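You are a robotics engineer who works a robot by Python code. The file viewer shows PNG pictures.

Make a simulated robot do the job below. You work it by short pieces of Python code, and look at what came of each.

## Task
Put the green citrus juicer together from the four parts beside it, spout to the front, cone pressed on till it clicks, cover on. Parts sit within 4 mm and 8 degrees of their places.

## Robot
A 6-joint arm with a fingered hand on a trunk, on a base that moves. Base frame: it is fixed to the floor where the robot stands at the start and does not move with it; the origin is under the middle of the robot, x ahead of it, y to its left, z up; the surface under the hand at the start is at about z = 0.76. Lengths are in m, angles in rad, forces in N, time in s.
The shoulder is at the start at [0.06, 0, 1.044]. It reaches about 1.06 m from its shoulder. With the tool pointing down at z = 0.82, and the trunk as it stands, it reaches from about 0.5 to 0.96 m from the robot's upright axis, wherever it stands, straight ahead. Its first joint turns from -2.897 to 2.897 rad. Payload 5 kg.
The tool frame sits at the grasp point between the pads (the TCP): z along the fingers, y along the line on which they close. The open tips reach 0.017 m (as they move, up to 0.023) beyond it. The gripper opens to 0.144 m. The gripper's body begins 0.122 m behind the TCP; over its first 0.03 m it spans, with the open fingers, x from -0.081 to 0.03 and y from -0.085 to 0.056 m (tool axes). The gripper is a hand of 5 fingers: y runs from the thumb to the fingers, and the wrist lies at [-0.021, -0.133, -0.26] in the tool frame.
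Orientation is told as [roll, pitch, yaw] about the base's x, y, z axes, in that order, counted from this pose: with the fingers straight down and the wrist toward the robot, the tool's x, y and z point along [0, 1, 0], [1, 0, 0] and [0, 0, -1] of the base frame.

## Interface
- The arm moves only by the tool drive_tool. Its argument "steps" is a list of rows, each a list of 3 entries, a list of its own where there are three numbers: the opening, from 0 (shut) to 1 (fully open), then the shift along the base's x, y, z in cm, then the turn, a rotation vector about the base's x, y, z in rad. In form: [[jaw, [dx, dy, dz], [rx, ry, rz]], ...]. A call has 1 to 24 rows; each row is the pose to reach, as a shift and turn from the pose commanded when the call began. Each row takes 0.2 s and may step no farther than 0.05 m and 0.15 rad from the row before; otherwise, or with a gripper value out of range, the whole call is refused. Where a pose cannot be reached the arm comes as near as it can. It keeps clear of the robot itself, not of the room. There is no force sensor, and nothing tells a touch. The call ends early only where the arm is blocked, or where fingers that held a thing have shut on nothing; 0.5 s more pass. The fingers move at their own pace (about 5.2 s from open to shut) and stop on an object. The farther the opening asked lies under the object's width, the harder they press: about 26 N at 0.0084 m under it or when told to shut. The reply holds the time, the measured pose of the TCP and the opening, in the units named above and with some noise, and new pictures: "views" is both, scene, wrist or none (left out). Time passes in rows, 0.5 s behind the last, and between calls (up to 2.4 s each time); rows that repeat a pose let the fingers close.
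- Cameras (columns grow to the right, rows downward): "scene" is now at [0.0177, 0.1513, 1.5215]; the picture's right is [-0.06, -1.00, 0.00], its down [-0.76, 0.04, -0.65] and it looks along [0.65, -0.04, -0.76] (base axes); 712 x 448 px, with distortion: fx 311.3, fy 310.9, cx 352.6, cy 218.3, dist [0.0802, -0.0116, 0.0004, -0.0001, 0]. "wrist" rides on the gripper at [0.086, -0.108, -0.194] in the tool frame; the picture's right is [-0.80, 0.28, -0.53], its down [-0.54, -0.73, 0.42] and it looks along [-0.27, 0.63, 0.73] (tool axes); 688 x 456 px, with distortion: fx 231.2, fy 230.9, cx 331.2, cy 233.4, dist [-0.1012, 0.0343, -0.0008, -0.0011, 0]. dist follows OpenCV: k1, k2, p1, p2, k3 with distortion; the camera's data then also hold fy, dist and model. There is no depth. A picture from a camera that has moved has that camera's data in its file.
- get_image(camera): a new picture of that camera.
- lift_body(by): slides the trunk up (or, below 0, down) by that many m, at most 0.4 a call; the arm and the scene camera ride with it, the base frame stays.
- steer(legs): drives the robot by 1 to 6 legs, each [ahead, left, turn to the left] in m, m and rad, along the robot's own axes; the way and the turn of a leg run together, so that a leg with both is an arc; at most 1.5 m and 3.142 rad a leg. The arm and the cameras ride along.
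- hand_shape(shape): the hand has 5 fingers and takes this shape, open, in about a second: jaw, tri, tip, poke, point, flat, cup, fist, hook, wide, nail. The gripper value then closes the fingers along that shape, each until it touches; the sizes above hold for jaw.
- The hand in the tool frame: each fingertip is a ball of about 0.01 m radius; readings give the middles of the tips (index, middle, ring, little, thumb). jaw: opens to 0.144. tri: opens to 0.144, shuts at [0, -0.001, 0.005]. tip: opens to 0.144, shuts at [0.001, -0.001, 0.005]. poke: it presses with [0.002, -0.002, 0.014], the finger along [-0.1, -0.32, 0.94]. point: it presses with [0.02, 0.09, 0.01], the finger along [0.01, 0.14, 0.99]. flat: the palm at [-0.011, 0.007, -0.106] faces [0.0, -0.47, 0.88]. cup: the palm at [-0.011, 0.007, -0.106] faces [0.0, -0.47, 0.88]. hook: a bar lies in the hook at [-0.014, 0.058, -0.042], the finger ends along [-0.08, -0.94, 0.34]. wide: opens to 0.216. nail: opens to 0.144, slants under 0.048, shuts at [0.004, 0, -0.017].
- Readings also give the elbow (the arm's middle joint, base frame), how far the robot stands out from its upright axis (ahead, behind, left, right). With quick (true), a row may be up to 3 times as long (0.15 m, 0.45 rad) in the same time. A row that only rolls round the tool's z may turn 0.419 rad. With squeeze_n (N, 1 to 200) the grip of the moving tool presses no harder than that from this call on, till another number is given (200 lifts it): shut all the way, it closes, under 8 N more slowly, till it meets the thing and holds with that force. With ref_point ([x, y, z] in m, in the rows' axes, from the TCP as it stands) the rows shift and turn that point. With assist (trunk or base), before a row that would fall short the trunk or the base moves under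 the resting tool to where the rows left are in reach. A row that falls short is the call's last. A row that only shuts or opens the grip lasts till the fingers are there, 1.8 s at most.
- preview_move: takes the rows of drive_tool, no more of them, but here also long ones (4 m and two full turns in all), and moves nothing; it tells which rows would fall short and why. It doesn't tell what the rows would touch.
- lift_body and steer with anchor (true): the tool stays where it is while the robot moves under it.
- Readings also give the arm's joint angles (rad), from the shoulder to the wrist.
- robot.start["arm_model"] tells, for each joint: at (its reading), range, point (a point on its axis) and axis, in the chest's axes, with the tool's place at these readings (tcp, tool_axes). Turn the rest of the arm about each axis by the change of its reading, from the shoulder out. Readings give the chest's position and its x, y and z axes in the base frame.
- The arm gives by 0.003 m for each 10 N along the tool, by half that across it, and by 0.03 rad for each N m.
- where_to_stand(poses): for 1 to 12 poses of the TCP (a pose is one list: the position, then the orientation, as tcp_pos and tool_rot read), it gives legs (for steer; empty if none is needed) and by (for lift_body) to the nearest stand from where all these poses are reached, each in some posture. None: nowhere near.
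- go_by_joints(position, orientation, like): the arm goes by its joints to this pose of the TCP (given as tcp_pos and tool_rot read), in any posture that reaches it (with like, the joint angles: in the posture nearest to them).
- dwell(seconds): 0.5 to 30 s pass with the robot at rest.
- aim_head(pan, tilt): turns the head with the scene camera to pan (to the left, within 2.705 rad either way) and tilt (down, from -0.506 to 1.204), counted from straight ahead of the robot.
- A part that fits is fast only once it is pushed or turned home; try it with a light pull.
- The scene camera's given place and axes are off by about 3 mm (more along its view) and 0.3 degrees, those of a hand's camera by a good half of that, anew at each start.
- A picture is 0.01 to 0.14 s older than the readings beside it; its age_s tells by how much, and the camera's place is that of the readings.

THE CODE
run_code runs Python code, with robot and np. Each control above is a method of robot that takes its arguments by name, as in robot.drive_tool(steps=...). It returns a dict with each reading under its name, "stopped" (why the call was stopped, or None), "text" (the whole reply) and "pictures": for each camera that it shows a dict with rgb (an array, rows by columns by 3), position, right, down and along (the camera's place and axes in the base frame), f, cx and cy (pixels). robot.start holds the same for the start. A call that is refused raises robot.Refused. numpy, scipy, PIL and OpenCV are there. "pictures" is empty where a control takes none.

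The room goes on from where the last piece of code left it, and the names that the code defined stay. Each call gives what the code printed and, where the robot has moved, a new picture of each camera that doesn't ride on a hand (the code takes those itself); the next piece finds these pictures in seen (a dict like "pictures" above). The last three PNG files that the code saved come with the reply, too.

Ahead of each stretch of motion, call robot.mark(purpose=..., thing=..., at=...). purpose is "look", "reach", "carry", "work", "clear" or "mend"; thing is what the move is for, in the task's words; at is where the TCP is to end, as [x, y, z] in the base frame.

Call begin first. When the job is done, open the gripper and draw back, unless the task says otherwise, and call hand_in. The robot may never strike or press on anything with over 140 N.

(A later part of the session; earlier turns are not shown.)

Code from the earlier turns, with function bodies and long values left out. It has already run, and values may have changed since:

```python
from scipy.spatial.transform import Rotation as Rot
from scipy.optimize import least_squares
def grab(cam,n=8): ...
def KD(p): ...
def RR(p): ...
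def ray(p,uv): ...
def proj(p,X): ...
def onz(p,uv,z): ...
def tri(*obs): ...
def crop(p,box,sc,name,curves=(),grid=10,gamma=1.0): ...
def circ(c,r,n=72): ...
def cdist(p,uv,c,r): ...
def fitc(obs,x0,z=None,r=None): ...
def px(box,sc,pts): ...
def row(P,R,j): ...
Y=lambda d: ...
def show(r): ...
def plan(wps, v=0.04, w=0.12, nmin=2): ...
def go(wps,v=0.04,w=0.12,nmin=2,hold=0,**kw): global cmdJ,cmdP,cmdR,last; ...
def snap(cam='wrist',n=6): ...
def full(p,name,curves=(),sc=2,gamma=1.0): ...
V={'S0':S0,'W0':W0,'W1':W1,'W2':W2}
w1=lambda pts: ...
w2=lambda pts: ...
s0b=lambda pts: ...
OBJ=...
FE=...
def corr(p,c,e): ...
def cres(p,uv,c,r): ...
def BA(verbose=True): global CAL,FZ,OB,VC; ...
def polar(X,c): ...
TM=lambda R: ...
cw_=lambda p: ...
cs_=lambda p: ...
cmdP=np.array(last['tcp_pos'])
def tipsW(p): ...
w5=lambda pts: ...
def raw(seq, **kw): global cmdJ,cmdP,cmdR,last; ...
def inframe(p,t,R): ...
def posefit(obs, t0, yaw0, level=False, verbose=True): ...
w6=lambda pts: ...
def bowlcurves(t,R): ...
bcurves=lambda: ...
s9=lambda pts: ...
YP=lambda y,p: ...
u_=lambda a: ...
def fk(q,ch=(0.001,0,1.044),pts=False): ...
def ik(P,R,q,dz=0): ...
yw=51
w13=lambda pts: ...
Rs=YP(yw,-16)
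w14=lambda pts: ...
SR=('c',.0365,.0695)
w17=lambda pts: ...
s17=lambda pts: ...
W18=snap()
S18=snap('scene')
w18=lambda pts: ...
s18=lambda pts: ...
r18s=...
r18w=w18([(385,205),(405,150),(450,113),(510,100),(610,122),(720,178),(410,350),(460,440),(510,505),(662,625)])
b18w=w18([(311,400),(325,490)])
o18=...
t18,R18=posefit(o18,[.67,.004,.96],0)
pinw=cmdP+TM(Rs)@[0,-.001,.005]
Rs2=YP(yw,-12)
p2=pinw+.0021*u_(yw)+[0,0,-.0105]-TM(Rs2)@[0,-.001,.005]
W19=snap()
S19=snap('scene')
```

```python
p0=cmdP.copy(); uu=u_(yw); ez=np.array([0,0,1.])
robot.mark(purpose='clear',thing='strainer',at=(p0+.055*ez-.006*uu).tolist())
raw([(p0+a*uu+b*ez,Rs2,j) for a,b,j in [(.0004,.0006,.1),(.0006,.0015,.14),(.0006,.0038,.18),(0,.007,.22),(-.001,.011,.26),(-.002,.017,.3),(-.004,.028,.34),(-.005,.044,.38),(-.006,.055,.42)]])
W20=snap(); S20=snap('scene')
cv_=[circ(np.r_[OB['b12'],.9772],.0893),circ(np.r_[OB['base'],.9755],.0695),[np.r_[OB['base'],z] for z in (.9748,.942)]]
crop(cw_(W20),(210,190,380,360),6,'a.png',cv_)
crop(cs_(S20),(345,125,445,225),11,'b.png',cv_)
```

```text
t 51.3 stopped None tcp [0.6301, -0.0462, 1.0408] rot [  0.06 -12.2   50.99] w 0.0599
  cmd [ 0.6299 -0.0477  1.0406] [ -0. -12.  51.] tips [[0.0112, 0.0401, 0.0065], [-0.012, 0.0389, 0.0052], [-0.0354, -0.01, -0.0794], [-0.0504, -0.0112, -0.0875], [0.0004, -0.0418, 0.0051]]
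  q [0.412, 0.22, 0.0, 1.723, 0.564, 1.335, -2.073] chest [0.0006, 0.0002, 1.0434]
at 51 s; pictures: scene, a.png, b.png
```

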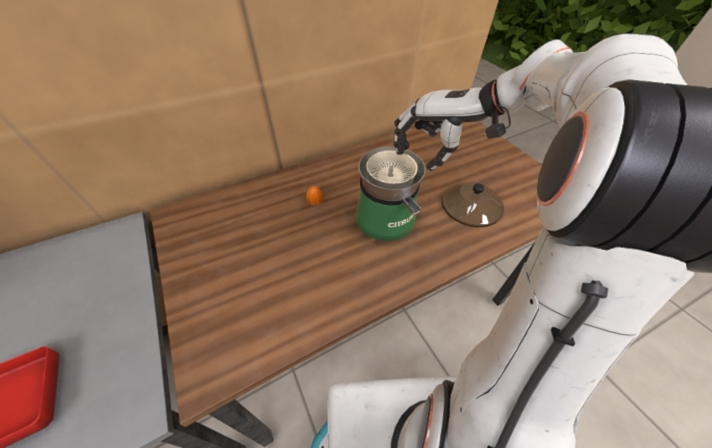

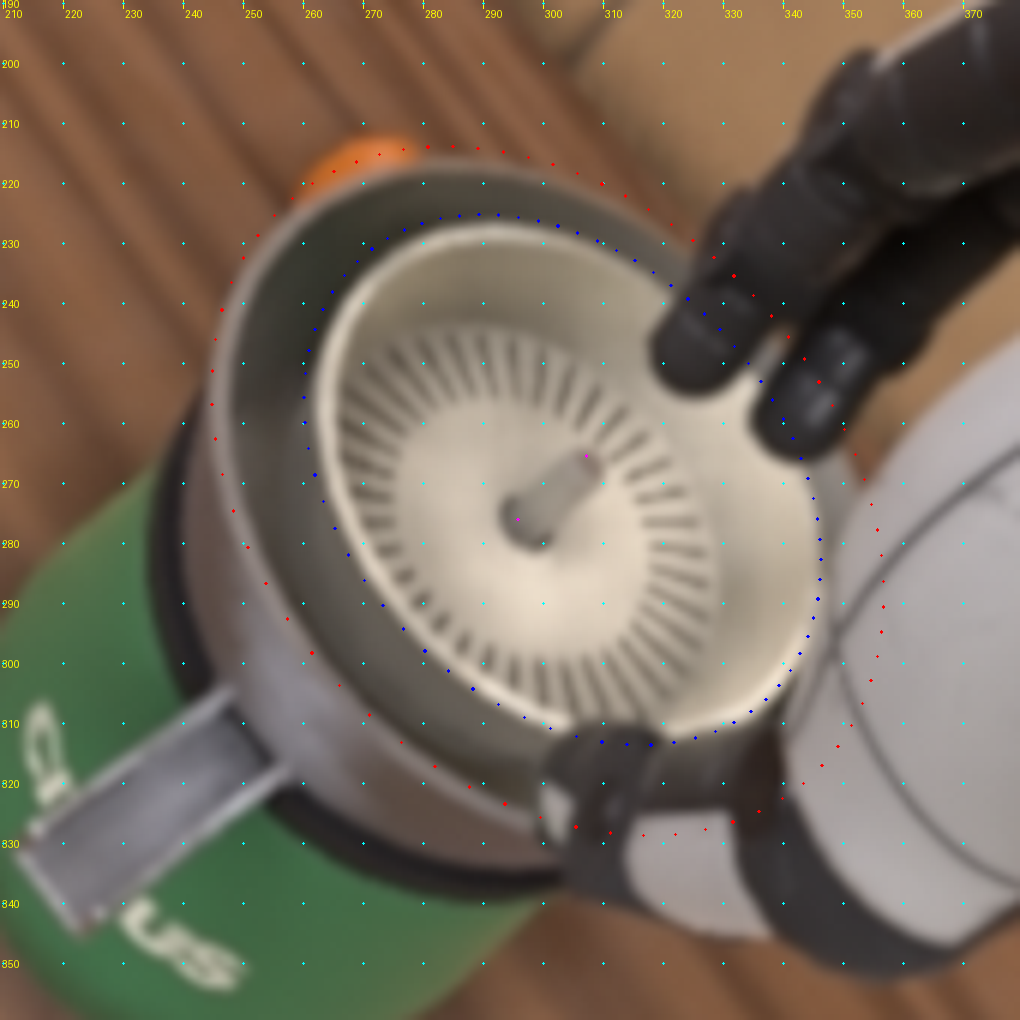

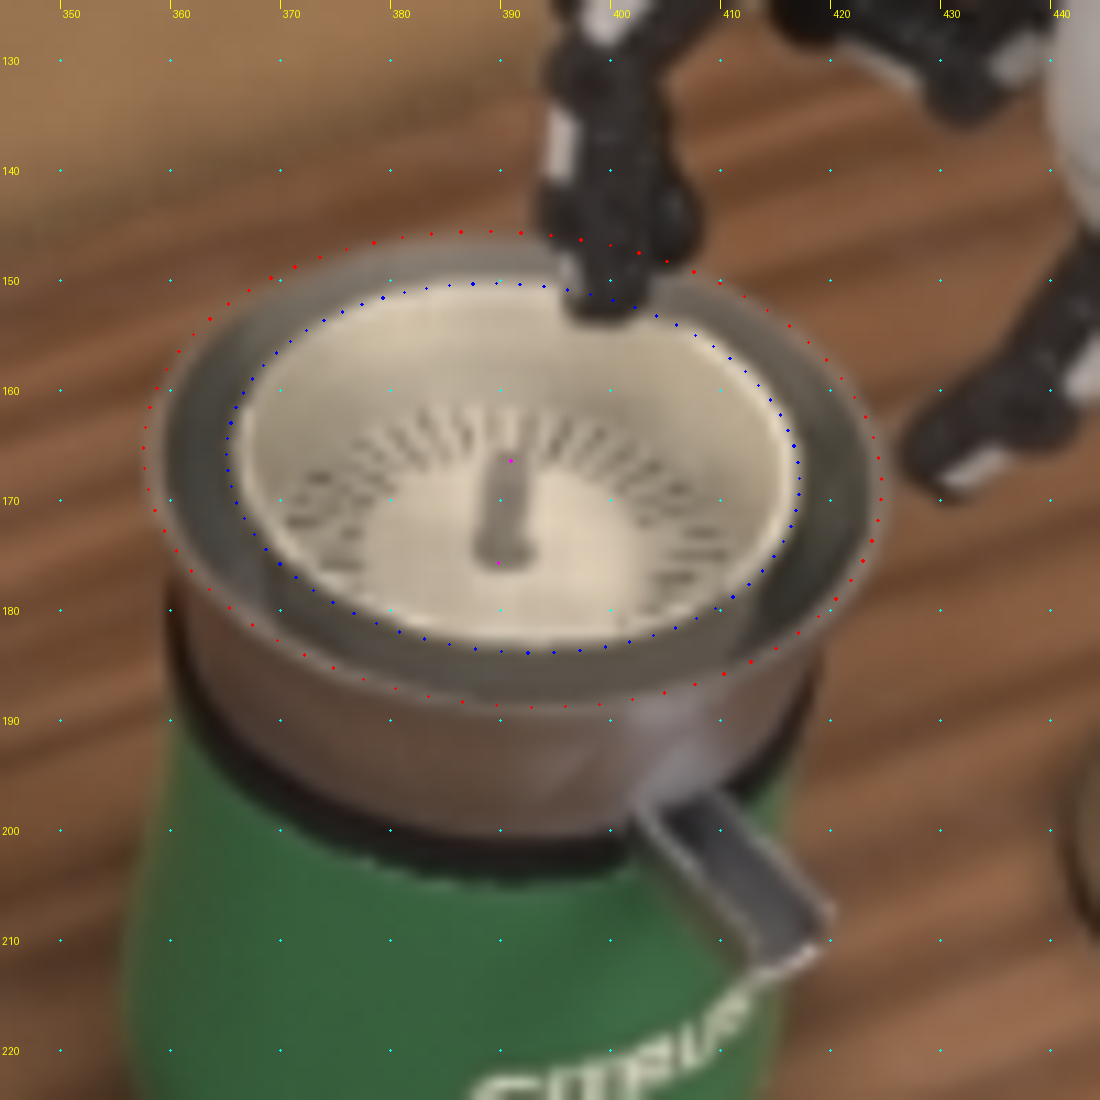

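```python
from scipy import ndimage as ndi
def orange(p):
    a=p['rgb']; return (a[...,0]-a[...,2])/(a[...,0]+a[...,2]+10)
def outline(p,c3,n=36,rmax=60,frac=.5):
    o=orange(p); c=proj(p,c3)[0]; out=[]
    for t in np.linspace(0,2*np.pi,n,endpoint=False):
        rr=np.arange(0,rmax,.1); d=np.array([np.cos(t),np.sin(t)]); P=c+rr[:,None]*d
        v=ndi.map_coordinates(o,[P[:,1],P[:,0]],order=1)
        i=np.argmax(v<.48); lo=v[i+25:i+40].mean(); hi=v[max(0,i-50):max(1,i-30)].mean()
        i=np.argmax(v<lo+frac*(hi-lo)); out.append(P[i])
    return np.array(out)
def conepts(t,R,r,H,a,b):
    h=H*(1-np.linspace(0,1,25)**2); rr=r*np.maximum(1-(h/H)**a,0)**b
    return t+R.apply(np.concatenate([circ([0,0,z],x,72) for z,x in zip(h,rr)]))
from scipy.spatial import ConvexHull
def silres(p,uv,X):
    E=ConvexHull(proj(p,X)).equations; return (uv@E[:,:2].T+E[:,2]).max(1)
cc=[.760,.227,.782]
OL={k:outline(VC[k],cc) for k in ('S0','S13','W0','W1','W12')}
f=lambda x:np.concatenate([silres(VC[k],OL[k],conepts(x[:3],Rot.identity(),*x[3:])) for k in OL]+[[(x[2]-.759)/.001,(x[5]-2)/1,(x[6]-.6)/.3]])
s=least_squares(f,[.76,.227,.759,.028,.06,2,.6],x_scale=[.001]*5+[.1,.1],loss='soft_l1'); cx_=s.x; print(np.round(cx_,4),np.sqrt(np.mean(s.fun**2)))
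crop(VC['W1'],(140,175,195,230),16,'a.png',[circ(cx_[:3],cx_[3],36),[cx_[:3]+[0,0,cx_[4]]]])
crop(W20,(280,250,325,295),20,'b.png',grid=0)
crop(VC['W12'],(260,188,305,233),18,'c.png',[circ(cx_[:3],cx_[3],36),[cx_[:3]+[0,0,cx_[4]]]])
```

```text
code39:14: RuntimeWarning: divide by zero encountered in power
  h=H*(1-np.linspace(0,1,25)**2); rr=r*np.maximum(1-(h/H)**a,0)**b
code2:50: RuntimeWarning: invalid value encountered in multiply
  t=np.linspace(0,2*np.pi,n,endpoint=False); return np.c_[c[0]+r*np.cos(t),c[1]+r*np.sin(t),np.full(n,c[2])]
code39:15: RuntimeWarning: invalid value encountered in matmul
  return t+R.apply(np.concatenate([circ([0,0,z],x,72) for z,x in zip(h,rr)]))
Traceback (most recent call last):
  File "code39", line 22, in <module>
    s=least_squares(f,[.76,.227,.759,.028,.06,2,.6],x_scale=[.001]*5+[.1,.1],loss='soft_l1'); cx_=s.x; print(np.round(cx_,4),np.sqrt(np.mean(s.fun**2)))
  File "code39", line 21, in <lambda>
    f=lambda x:np.concatenate([silres(VC[k],OL[k],conepts(x[:3],Rot.identity(),*x[3:])) for k in OL]+[[(x[2]-.759)/.001,(x[5]-2)/1,(x[6]-.6)/.3]])
                               ~~~~~~^^^^^^^^^^^^^^^^^^^^^^^^^^^^^^^^^^^^^^^^^^^^^^^^^^
  File "code39", line 18, in silres
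    E=ConvexHull(proj(p,X)).equations; return (uv@E[:,:2].T+E[:,2]).max(1)
      ~~~~~~~~~~^^^^^^^^^^^
ValueError: Points cannot contain NaN
at 51 s; pictures: none, as the robot has not moved
```

```python
for k in OL:
    c=proj(VC[k],cc)[0]; print(k,np.round(np.linalg.norm(OL[k]-c,axis=1)[::2],1))
    o=orange(VC[k]); print('   ',np.round(o[int(c[1]),int(c[0])-20:int(c[0])+21:2],2))
```

```text
S0 [ 7.7  7.8  7.9  7.8  7.6  8.   8.2  8.8  9.1  9.2  9.7 10.5 11.8 12.4
 11.3 10.2  8.5  7.9]
    [0.32 0.32 0.34 0.33 0.32 0.35 0.56 0.75 0.73 0.75 0.73 0.76 0.78 0.78
 0.65 0.4  0.36 0.34 0.34 0.33 0.34]
S13 [ 7.5  7.3  7.7  7.4  7.4  7.8  8.   8.8  9.2  9.3  9.9 10.9 12.  12.4
 11.1  9.7  8.3  7.6]
    [0.32 0.32 0.33 0.32 0.33 0.38 0.58 0.75 0.75 0.78 0.78 0.77 0.8  0.8
 0.64 0.38 0.34 0.34 0.34 0.36 0.37]
W0 [12.5 13.1 13.1 11.3  9.9  9.1  9.   9.3  9.5  9.6 10.  11.3 13.  14.3
 14.7 14.2 13.1 13.1]
    [0.33 0.32 0.32 0.32 0.35 0.5  0.69 0.78 0.76 0.76 0.76 0.74 0.78 0.74
 0.79 0.77 0.61 0.41 0.33 0.33 0.34]
W1 [19.3 18.1 16.2 14.1 12.6 11.8 11.7 12.1 12.7 13.1 13.8 16.1 17.1 18.8
  9.5 19.6 19.7 19.7]
    [0.31 0.31 0.32 0.43 0.64 0.77 0.79 0.79 0.77 0.78 0.77 0.77 0.76 0.8
 0.78 0.76 0.8  0.84 0.77 0.69 0.49]
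W12 [15.4 15.2 15.3 14.9 13.7 12.  10.7 10.   9.6  9.2  8.9  8.7  9.1 10.
 11.9 15.4  5.3 16.2]
    [0.29 0.29 0.29 0.28 0.29 0.4  0.6  0.75 0.8  0.77 0.75 0.7  0.72 0.72
 0.65 0.73 0.73 0.73 0.51 0.35 0.32]
at 51 s; pictures: none, as the robot has not moved
```

```python
def outline(p,c3,n=36,rmax=26,thr=.55,ang=None):
    o=orange(p); c=proj(p,c3)[0]; out=[]
    for t in (np.linspace(0,2*np.pi,n,endpoint=False) if ang is None else np.radians(ang)):
        rr=np.arange(rmax,0,-.1); d=np.array([np.cos(t),np.sin(t)]); P=c+rr[:,None]*d
        v=ndi.map_coordinates(o,[P[:,1],P[:,0]],order=1)
        out.append(P[np.argmax(v>thr)])
    return np.array(out)
OL={k:outline(VC[k],cc) for k in ('S0','S13','W0','W1','W12')}
s=least_squares(f,[.76,.227,.759,.028,.06,2,.6],x_scale=[.001]*5+[.1,.1],loss='soft_l1',bounds=([.7,.2,.75,.02,.03,1,.2],[.8,.3,.77,.04,.09,5,1.5])); cx_=s.x; print(np.round(cx_,4),np.sqrt(np.mean(s.fun**2)))
hh=np.array([0,.01,.015,.02,.03,.04,.05,.06]); print(np.round(1000*cx_[3]*np.maximum(1-(hh/cx_[4])**cx_[5],0)**cx_[6],1))
crop(VC['W1'],(140,175,195,230),16,'a.png',[circ(cx_[:3],cx_[3],36),[cx_[:3]+[0,0,cx_[4]]]])
crop(W20,(280,250,325,295),20,'b.png',grid=0)
crop(VC['W12'],(260,188,305,233),18,'c.png',[circ(cx_[:3],cx_[3],36),[cx_[:3]+[0,0,cx_[4]]]])
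```

```text
[0.7741 0.2307 0.7601 0.0277 0.0532 2.4942 0.6953] 0.42195458398248153
[27.7 27.4 26.9 26.  22.9 17.3  7.1  0. ]
at 51 s; pictures: a.png, b.png, c.png
```

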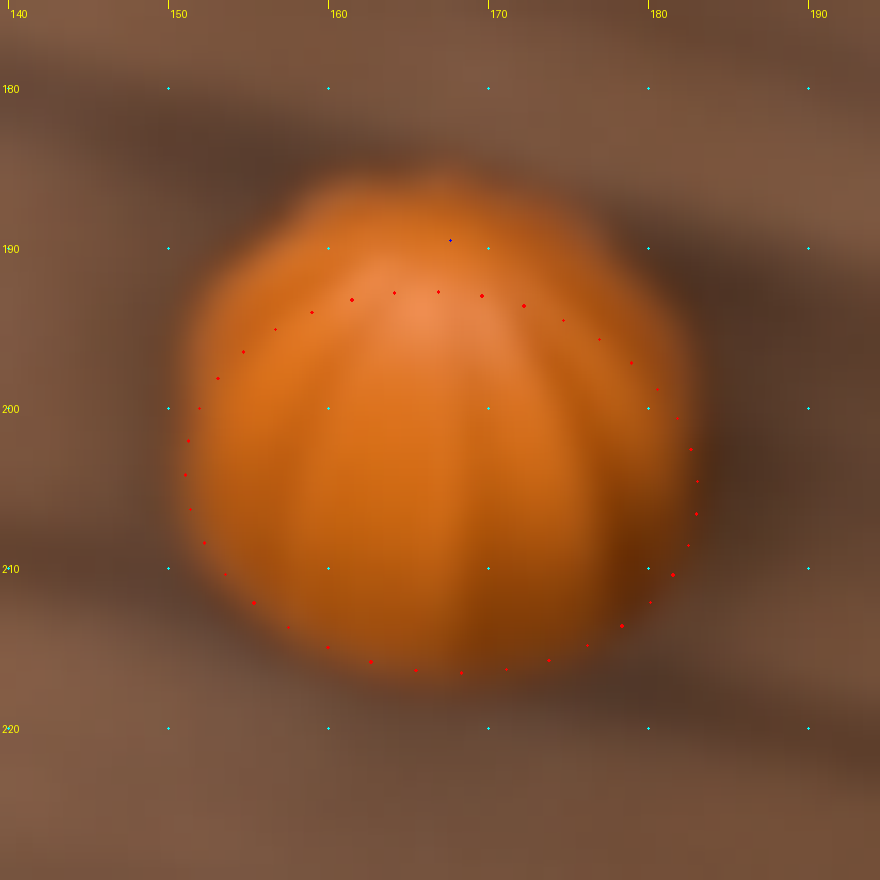

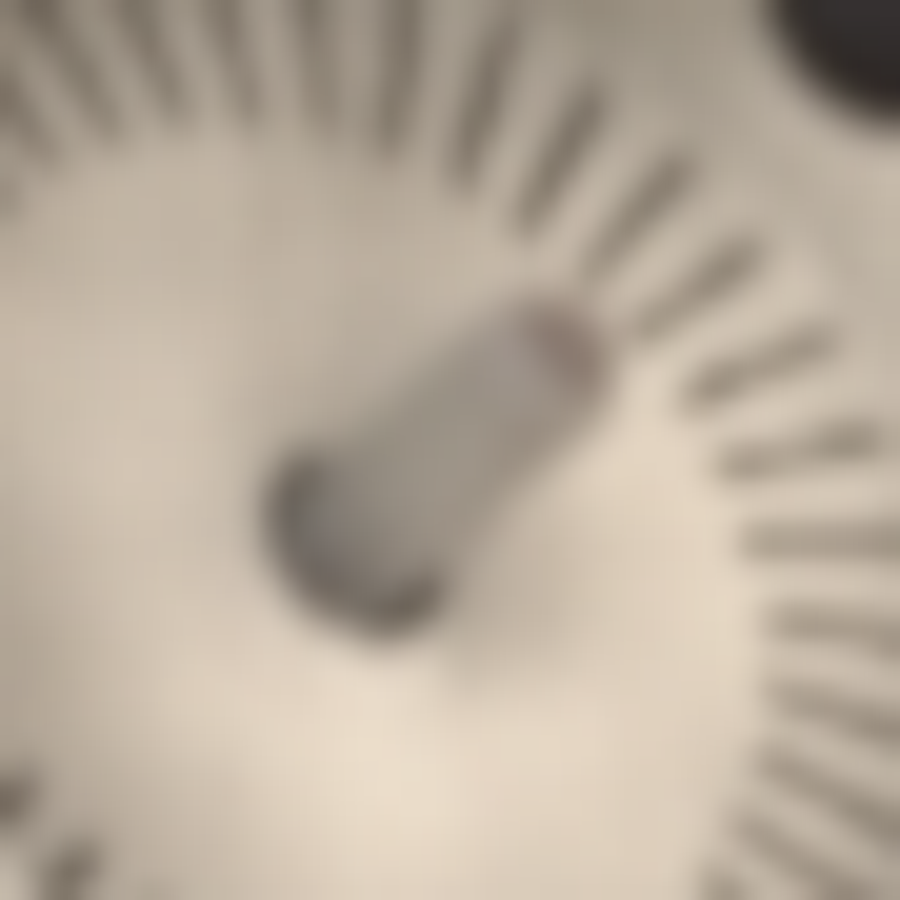

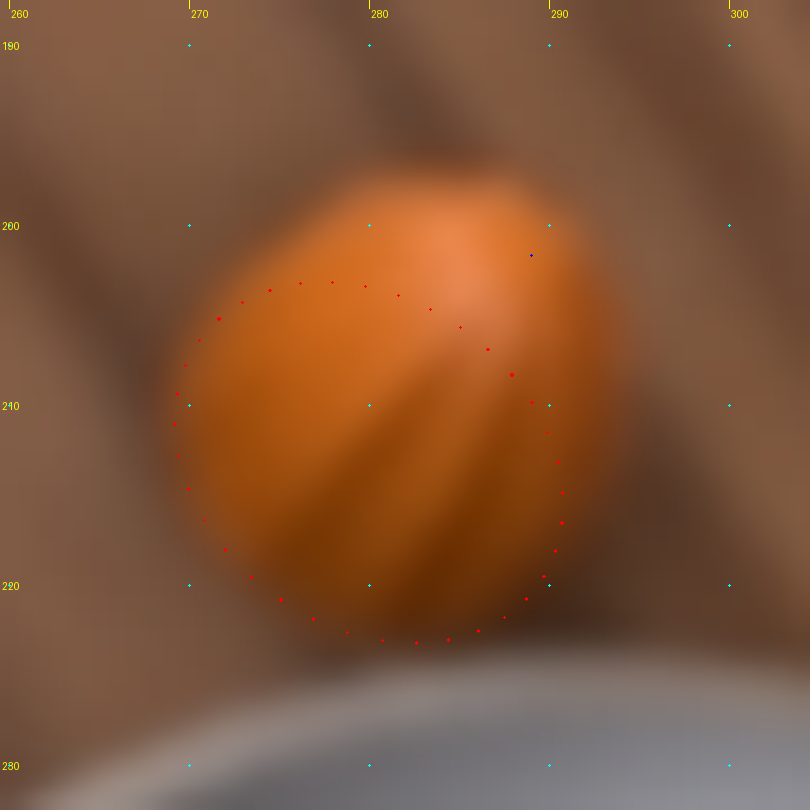

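```python
FE.pop('ctop')
Rc=Y(10)
robot.mark(purpose='reach',thing='cone',at=[.775,.231,.779])
go([([.70,.10,1.035],YP(33,-5),.5),([.765,.215,.96],Y(14),.56),([.775,.231,.835],Rc,.58)],v=.035)
W21=snap()
crop(cw_(W21),(250,220,370,350),8,'a.png',[circ(cx_[:3],cx_[3],36),[cx_[:3]+[0,0,cx_[4]]],tipsW(W21)])
```

```text
t 55.1 stopped None tcp [0.775, 0.2332, 0.8348] rot [ 0.06 -0.17  9.85] w 0.0824
  cmd [0.775 0.231 0.835] [ 0.  0. 10.] tips [[0.0118, 0.0508, 0.0056], [-0.0122, 0.0514, 0.005], [-0.0354, -0.01, -0.0794], [-0.0504, -0.0112, -0.0875], [0.0, -0.052, 0.0049]]
  q [-0.309, 0.679, 0.0, 1.489, -0.342, 0.389, 0.241] chest [0.0027, 0.0009, 1.0447]
at 55 s; pictures: scene, a.png
```

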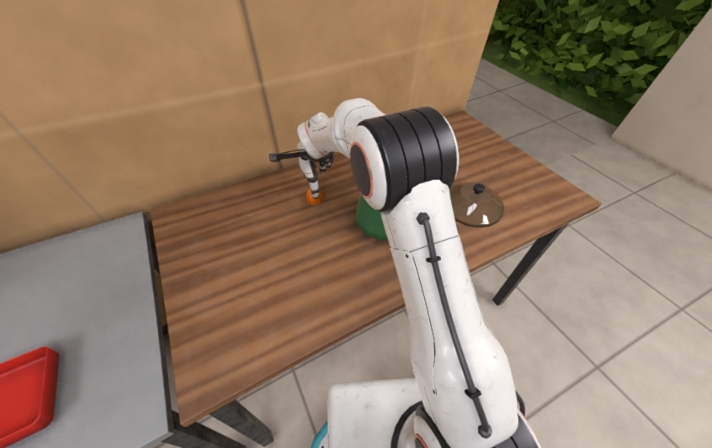

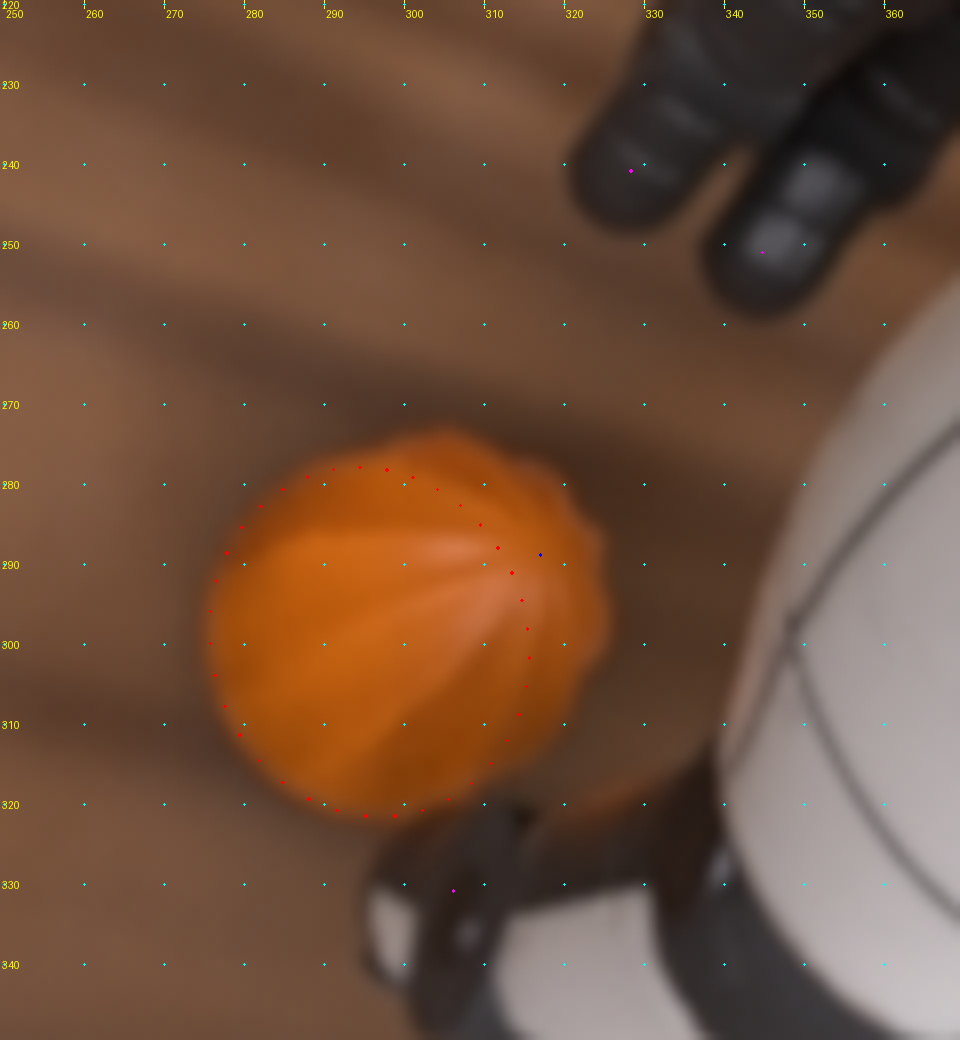

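```python
gC=np.array([.7757,.2303,.7785])
go([(gC,Rc,.52)],v=.016)
W22=snap()
raw([(gC,Rc,0),(gC,Rc,0)],squeeze_n=20)
W23=snap()
crop(cw_(W22),(260,210,370,330),8,'a.png',[circ(cx_[:3],cx_[3],36),[cx_[:3]+[0,0,cx_[4]]],tipsW(W22)])
crop(cw_(W23),(260,210,370,330),8,'b.png',[circ(cx_[:3],cx_[3],36),[cx_[:3]+[0,0,cx_[4]]],tipsW(W23)])
```

```text
t 56.6 stopped None tcp [0.7768, 0.2299, 0.7779] rot [-0.06 -0.06 10.08] w 0.0741
  cmd [0.7757 0.2303 0.7785] [ 0.  0. 10.] tips [[0.0116, 0.0486, 0.0061], [-0.0122, 0.0481, 0.0057], [-0.035, -0.0108, -0.0798], [-0.0519, -0.0119, -0.0871], [-0.0002, -0.0475, 0.0037]]
  q [-0.305, 0.77, 0.0, 1.489, -0.389, 0.29, 0.34] chest [0.0027, 0.001, 1.0447]
t 58.7 stopped None tcp [0.7767, 0.2299, 0.7778] rot [-0.06 -0.06 10.08] w 0.0455
  cmd [0.7757 0.2303 0.7785] [ 0.  0. 10.] tips [[0.013, 0.033, 0.0059], [-0.0133, 0.0322, 0.0051], [-0.0352, -0.0091, -0.0878], [-0.0521, -0.0099, -0.0969], [-0.0004, -0.0354, 0.0045]]
  q [-0.305, 0.77, 0.0, 1.491, -0.391, 0.288, 0.344] chest [0.0028, 0.001, 1.0447]
at 59 s; pictures: scene, a.png, b.png
```

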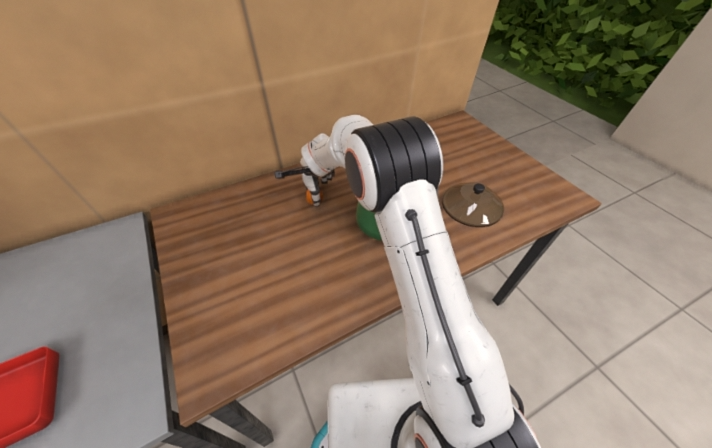

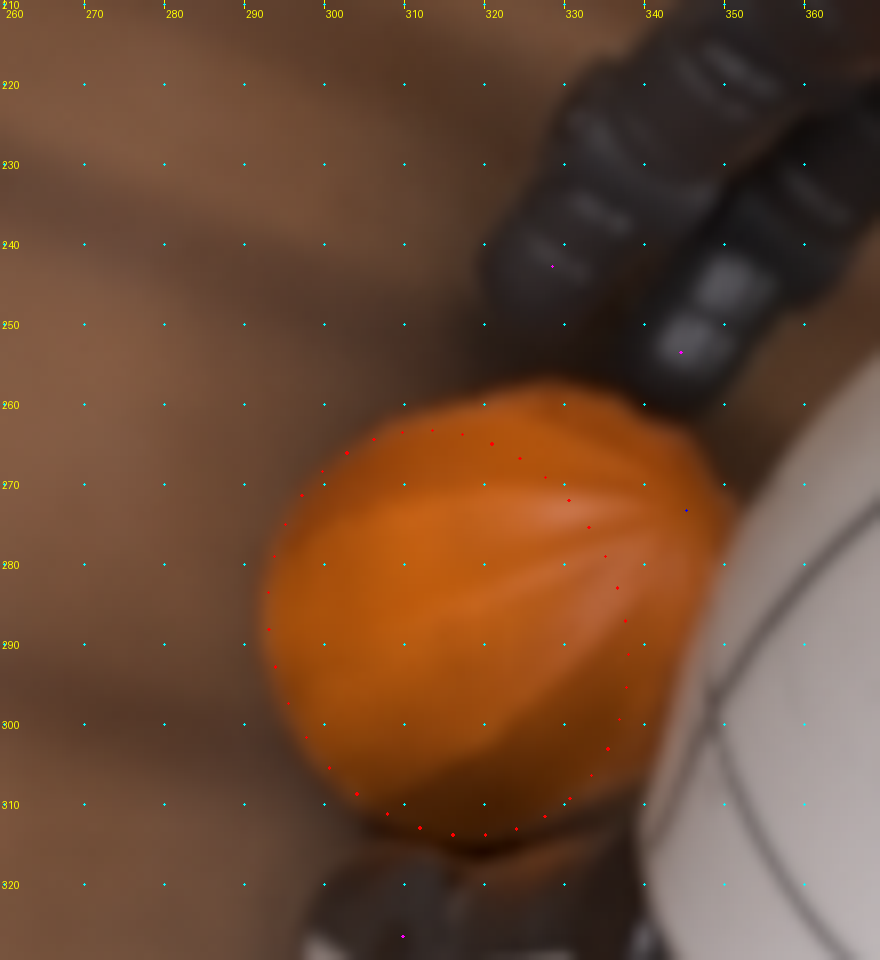

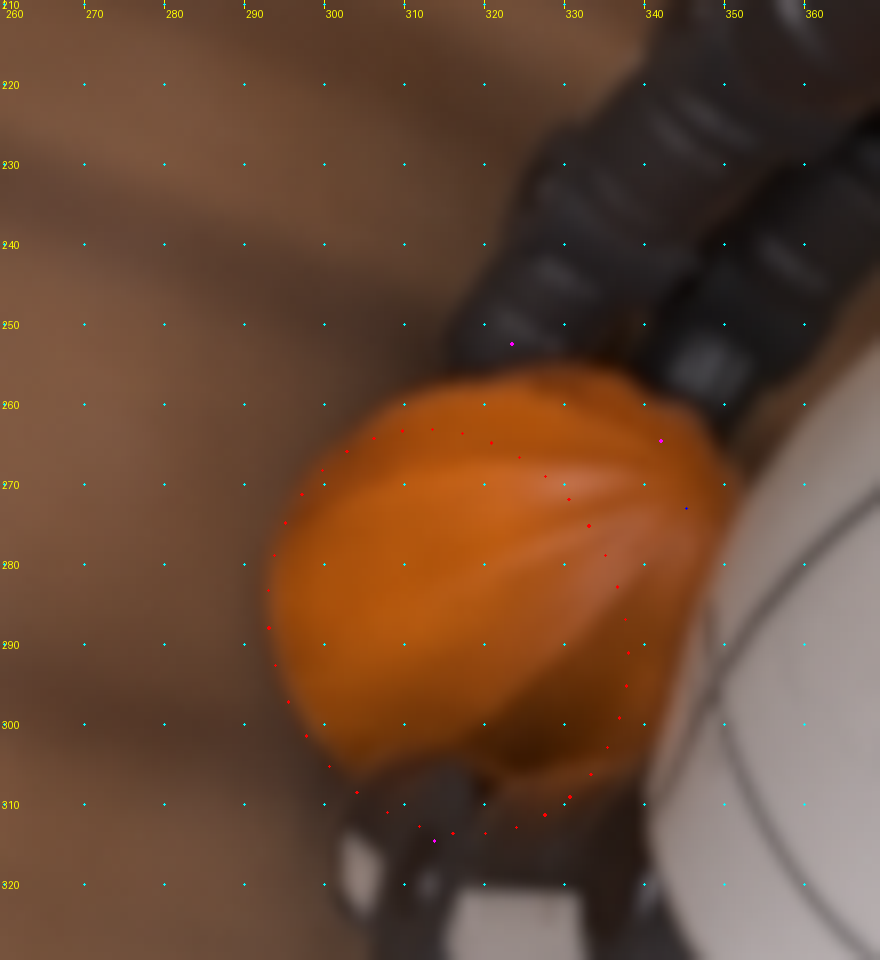

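```python
Rc2=Y(51)
hvC=np.r_[OB['base'],1.012]
robot.mark(purpose='carry',thing='cone',at=[float(hvC[0]),float(hvC[1]),.961])
go([(gC+[0,0,.06],Rc,0),([.76,.20,.98],Y(20),0),([.71,.10,1.028],Y(38),0),(hvC,Rc2,0)],v=.028)
W24=snap(); S24=snap('scene',12)
cv_=[circ(np.r_[OB['b12'],.9772],.0893),circ(np.r_[OB['base'],.9935],.028,36),[np.r_[OB['base'],z] for z in (.9748,.942,1.0465)]]
crop(cw_(W24),(220,200,380,390),6,'a.png',cv_)
crop(cs_(S24),(345,115,435,205),12,'b.png',cv_)
```

```text
t 63.3 stopped None tcp [0.6708, 0.0056, 1.0133] rot [ 0.06 -0.29 50.94] w 0.0455
  cmd [0.6705 0.0041 1.012 ] [ 0.  0. 51.] tips [[0.0125, 0.0327, 0.0063], [-0.0133, 0.0322, 0.0051], [-0.0348, -0.007, -0.0932], [-0.0517, -0.0077, -0.0998], [-0.0005, -0.0348, 0.0044]]
  q [0.206, 0.328, 0.0, 1.566, 0.347, 1.21, -1.724] chest [0.0016, 0.0005, 1.0438]
at 63 s; pictures: scene, a.png, b.png
```

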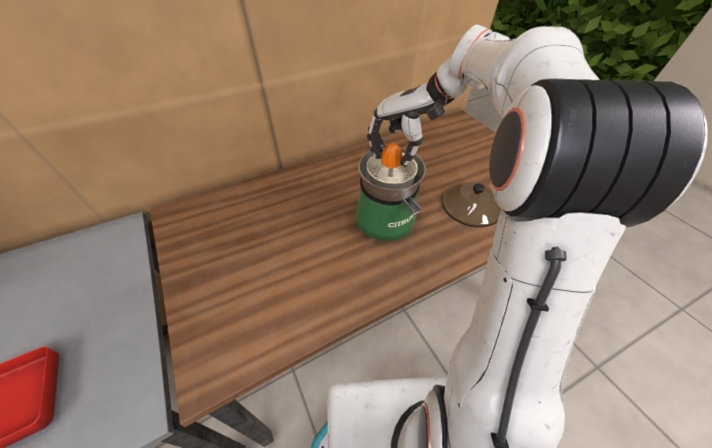

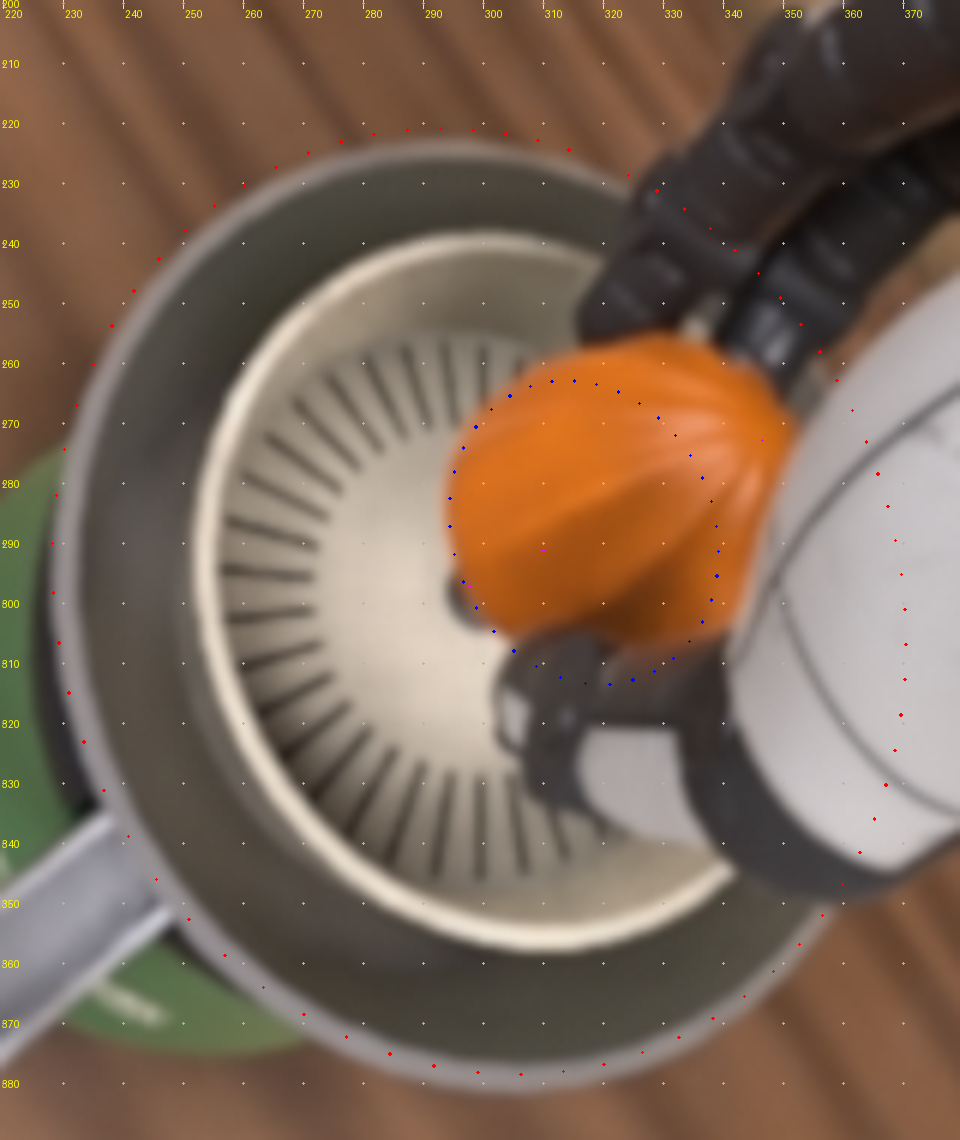

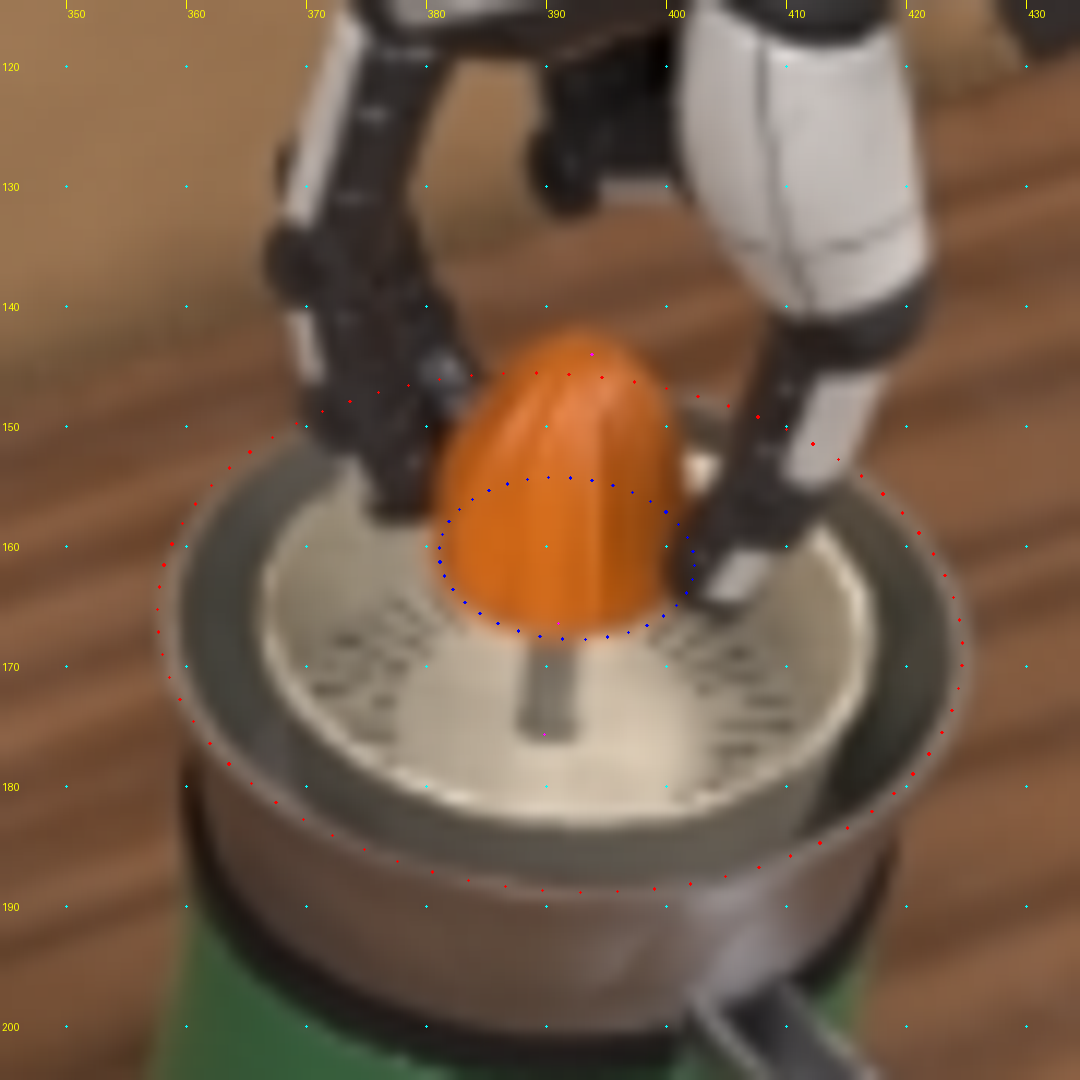

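```python
for k,p in (('W20',W20),('S20',S20),('W24',W24),('S24',S24)): V[k]=p
w20=lambda pts:px((210,190),6,pts); s20=lambda pts:px((345,125),11,pts); w24=lambda pts:px((220,200),6,pts)
def refine(p,uv,cen,sign=0,span=2.5,ch=None):
    g=p['rgb'].mean(2) if ch is None else ch; out=[]
    for q in np.array(uv):
        d=q-cen; d/=np.linalg.norm(d); t=np.array([-d[1],d[0]]); rr=np.arange(-span,span+.01,.1)
        v=np.mean([ndi.map_coordinates(g,(q+rr[:,None]*d+k*t)[:,::-1].T,order=3) for k in (-1,0,1)],0); gr=np.gradient(v)
        out.append(q+d*rr[np.argmax(np.abs(gr) if sign==0 else sign*gr)])
    return np.array(out)
OBJ['b20']=[.67,.004]; OBJ['s20']=[.67,.004]
FE['rim20']=['b20',.977,.089,{
 'W20':w20([(210,400),(232,290),(300,200),(460,153),(580,175),(670,228),(240,530),(420,755),(510,815),(850,450)]),
 'S20':s20([(146,445),(175,360),(260,285),(470,231),(720,284),(840,380),(889,490),(850,598),(730,675),(560,710),(370,680),(215,595)]),
 'W24':w24([(52,570),(75,420),(150,280),(290,172),(450,138),(600,170),(75,740),(230,960),(370,1062),(520,1094),(680,1058),(800,960)]),
 'S24':s17([(158,615),(185,530),(265,445),(195,725),(295,818),(425,873),(585,895),(745,874),(885,806),(955,718),(971,650),(935,545)])}]
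sr={'W20':w20([(315,400),(335,305),(400,243),(490,222),(600,245),(330,500),(400,615),(500,700),(700,738),(790,670)]),
 'S20':s20([(233,445),(262,372),(350,308),(490,280),(700,335),(775,405),(802,480),(770,565),(660,632),(540,648),(400,625),(280,555)]),
 'W24':w24([(193,560),(215,430),(280,320),(380,250),(490,230),(580,247),(215,700),(300,835),(420,925),(550,953),(680,918)]),
 'S24':s17([(254,605),(275,535),(320,487),(280,690),(360,765),(470,812),(590,826),(720,803),(830,735),(876,635),(850,560)])}
FE['srim20']=['s20',.976,.0695,{k:refine(V[k],v,proj(V[k],[.67,.004,.976])[0],-1) for k,v in sr.items()}]
FE['shaft'][3]['W20']=px((280,250),20,[(553,364)])
FE['brim'][3]['W24']=w24([(30,680),(38,580),(45,770)])
BA(False); 
for k in ('base','b12','b20','s20'): print(k,np.round(OB[k],4))
print(FZ['shaft'],FZ['collar'],FZ['rim20'],FZ['srim20'])
# cone: shape from the table views, then pose in the hand
cW21=cw_(W21); cW22=cw_(W22)
OL2={'W24':outline(VC['W24'],[.671,.006,1.012],rmax=40,thr=.5,ang=np.r_[140:262:10,295,305,315,325]),
     'S24':outline(VC['S24'],[.671,.006,1.012],rmax=17,thr=.5,ang=np.r_[60:350:12])}
def conefit(obs,x0,level=False,shape=None):
    shape=cx_[3:] if shape is None else shape
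    f=lambda x:np.concatenate([silres(p,uv,conepts(x[:3],Rot.from_rotvec([x[3],x[4],0]),shape[0]+x[5],shape[1]+x[5],*shape[2:])) for p,uv in obs]+[x[3:5]*(1e4 if level else 3),[x[5]/.002]])
    s=least_squares(f,np.r_[x0,0,0,0],x_scale=[.001]*3+[.02]*2+[.001],loss='soft_l1'); x=s.x
    print('cone',np.round(x[:3],4),'tilt',np.round(np.degrees(x[3:5]),1),'dr',round(x[5],4),'rms',round(np.sqrt(np.mean(s.fun**2)),2)); return x
xa=conefit([(VC[k],OL2[k]) for k in OL2],[.671,.006,.994])
xb=conefit([(VC[k],OL2[k]) for k in OL2],[.671,.006,.994],level=True)
crop(VC['W24'],(280,240,365,325),11,'a.png',[circ(xb[:3],cx_[3]+xb[5],36),[xb[:3]+[0,0,cx_[4]]],onz(VC['W24'],OL2['W24'],1)],grid=0)
crop(VC['S24'],(370,135,415,180),20,'b.png',[circ(xb[:3],cx_[3]+xb[5],36),[xb[:3]+[0,0,cx_[4]]],onz(VC['S24'],OL2['S24'],1),[np.r_[OB['base'],z] for z in np.linspace(.942,.975,8)]],grid=0)
```

```text
base [0.6714 0.004 ]
b12 [0.6706 0.0048]
b20 [0.6713 0.0046]
s20 [0.6728 0.004 ]
[0.97400083] [0.938371] [0.97710509 0.08960584] [0.97552874 0.06844943]
cone [0.6698 0.0064 0.9973] tilt [-2.4 -0.8] dr -0.0005 rms 0.57
cone [0.6702 0.0069 0.9967] tilt [-0. -0.] dr -0.0004 rms 0.58
at 63 s; pictures: a.png, b.png
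```

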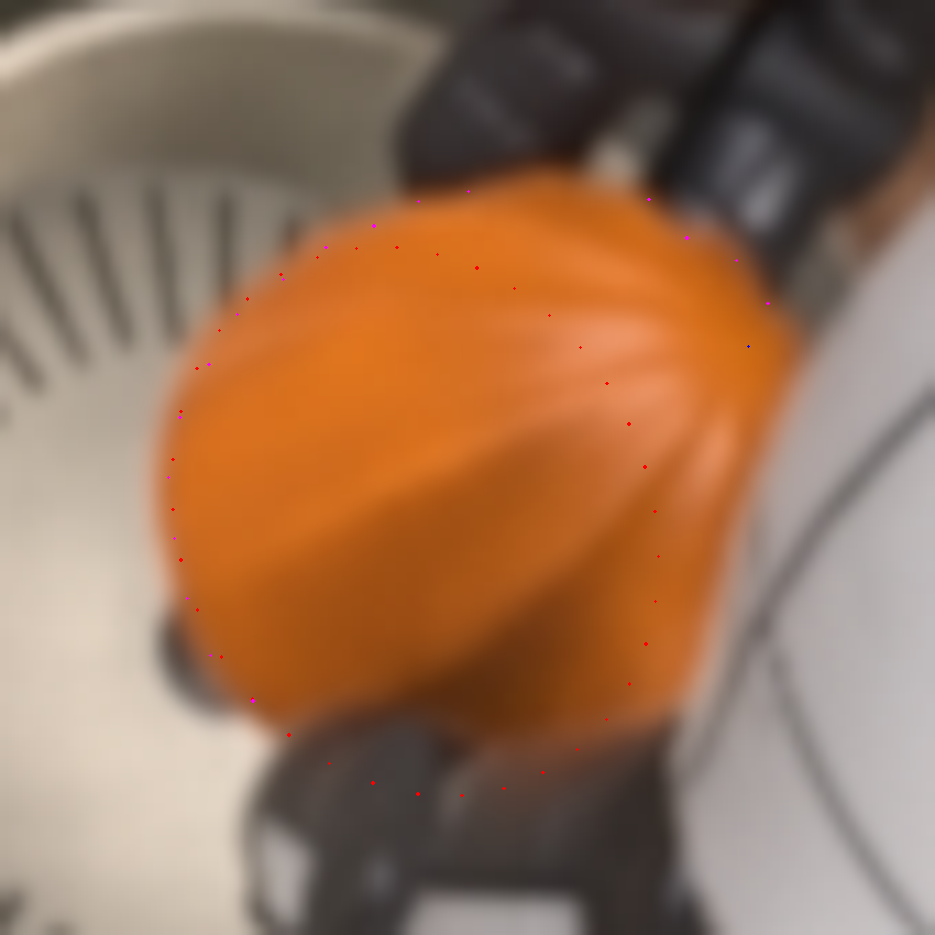

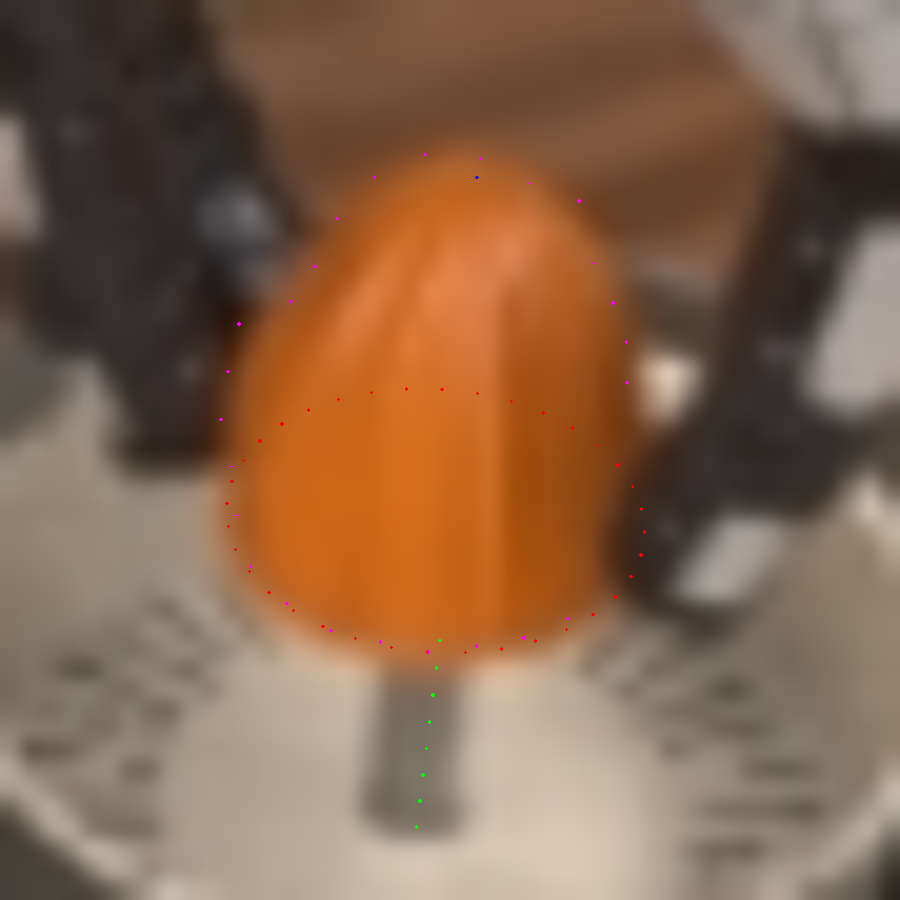

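```python
go([([.6710,.0026,.997],Rc2,0)],v=.005)
W25=snap(); S25=snap('scene',12)
def rimobs(p,c,r,angs,sign=-1):
    a=np.radians(angs); X=np.c_[c[0]+r*np.cos(a),c[1]+r*np.sin(a),np.full(len(a),c[2])]
    return refine(p,proj(p,X),proj(p,c)[0],sign,span=3)
V['W25']=W25; V['S25']=S25
sc_=np.r_[OB['s20'],FZ['srim20'][0]]
FE['srim20'][3]['W25']=rimobs(cw_(W25),sc_,.0685,np.r_[80:250:12])
FE['srim20'][3]['S25']=rimobs(cs_(S25),sc_,.0685,np.r_[70:260:15])
BA(False)
OL3={'W25':outline(VC['W25'],[.671,.004,.997],rmax=40,thr=.42,ang=np.r_[140:250:10]),
     'S25':outline(VC['S25'],[.671,.004,.997],rmax=17,thr=.42,ang=np.r_[60:170:12,300:350:12])}
xb=conefit([(VC[k],OL3[k]) for k in OL3],[.671,.004,.979],level=True); print(OB['base'],OB['s20'])
crop(VC['W25'],(240,220,375,370),7,'a.png',[circ(xb[:3],cx_[3]+xb[5],36),circ(np.r_[OB['s20'],FZ['srim20'][0]],FZ['srim20'][1]),onz(VC['W25'],OL3['W25'],1)],grid=0)
crop(VC['S25'],(360,135,425,190),17,'b.png',[circ(xb[:3],cx_[3]+xb[5],36),circ(np.r_[OB['s20'],FZ['srim20'][0]],FZ['srim20'][1]),onz(VC['S25'],OL3['S25'],1),[np.r_[OB['base'],z] for z in np.linspace(.942,.975,8)]],grid=0)
```

```text
t 64.8 stopped None tcp [0.6709, 0.0047, 0.9959] rot [ 0.11 -0.17 50.94] w 0.0455
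  cmd [0.671  0.0026 0.997 ] [ 0.  0. 51.] tips [[0.0125, 0.0327, 0.0063], [-0.0133, 0.0322, 0.0051], [-0.0348, -0.007, -0.0932], [-0.0517, -0.0077, -0.0998], [-0.0005, -0.0348, 0.0044]]
  q [0.208, 0.342, 0.0, 1.587, 0.37, 1.18, -1.744] chest [0.0017, 0.0004, 1.0438]
cone [0.6707 0.0044 0.9802] tilt [-0.  0.] dr -0.0003 rms 0.28
[0.6713298  0.00388566] [0.6726243  0.00359212]
at 65 s; pictures: scene, a.png, b.png
```

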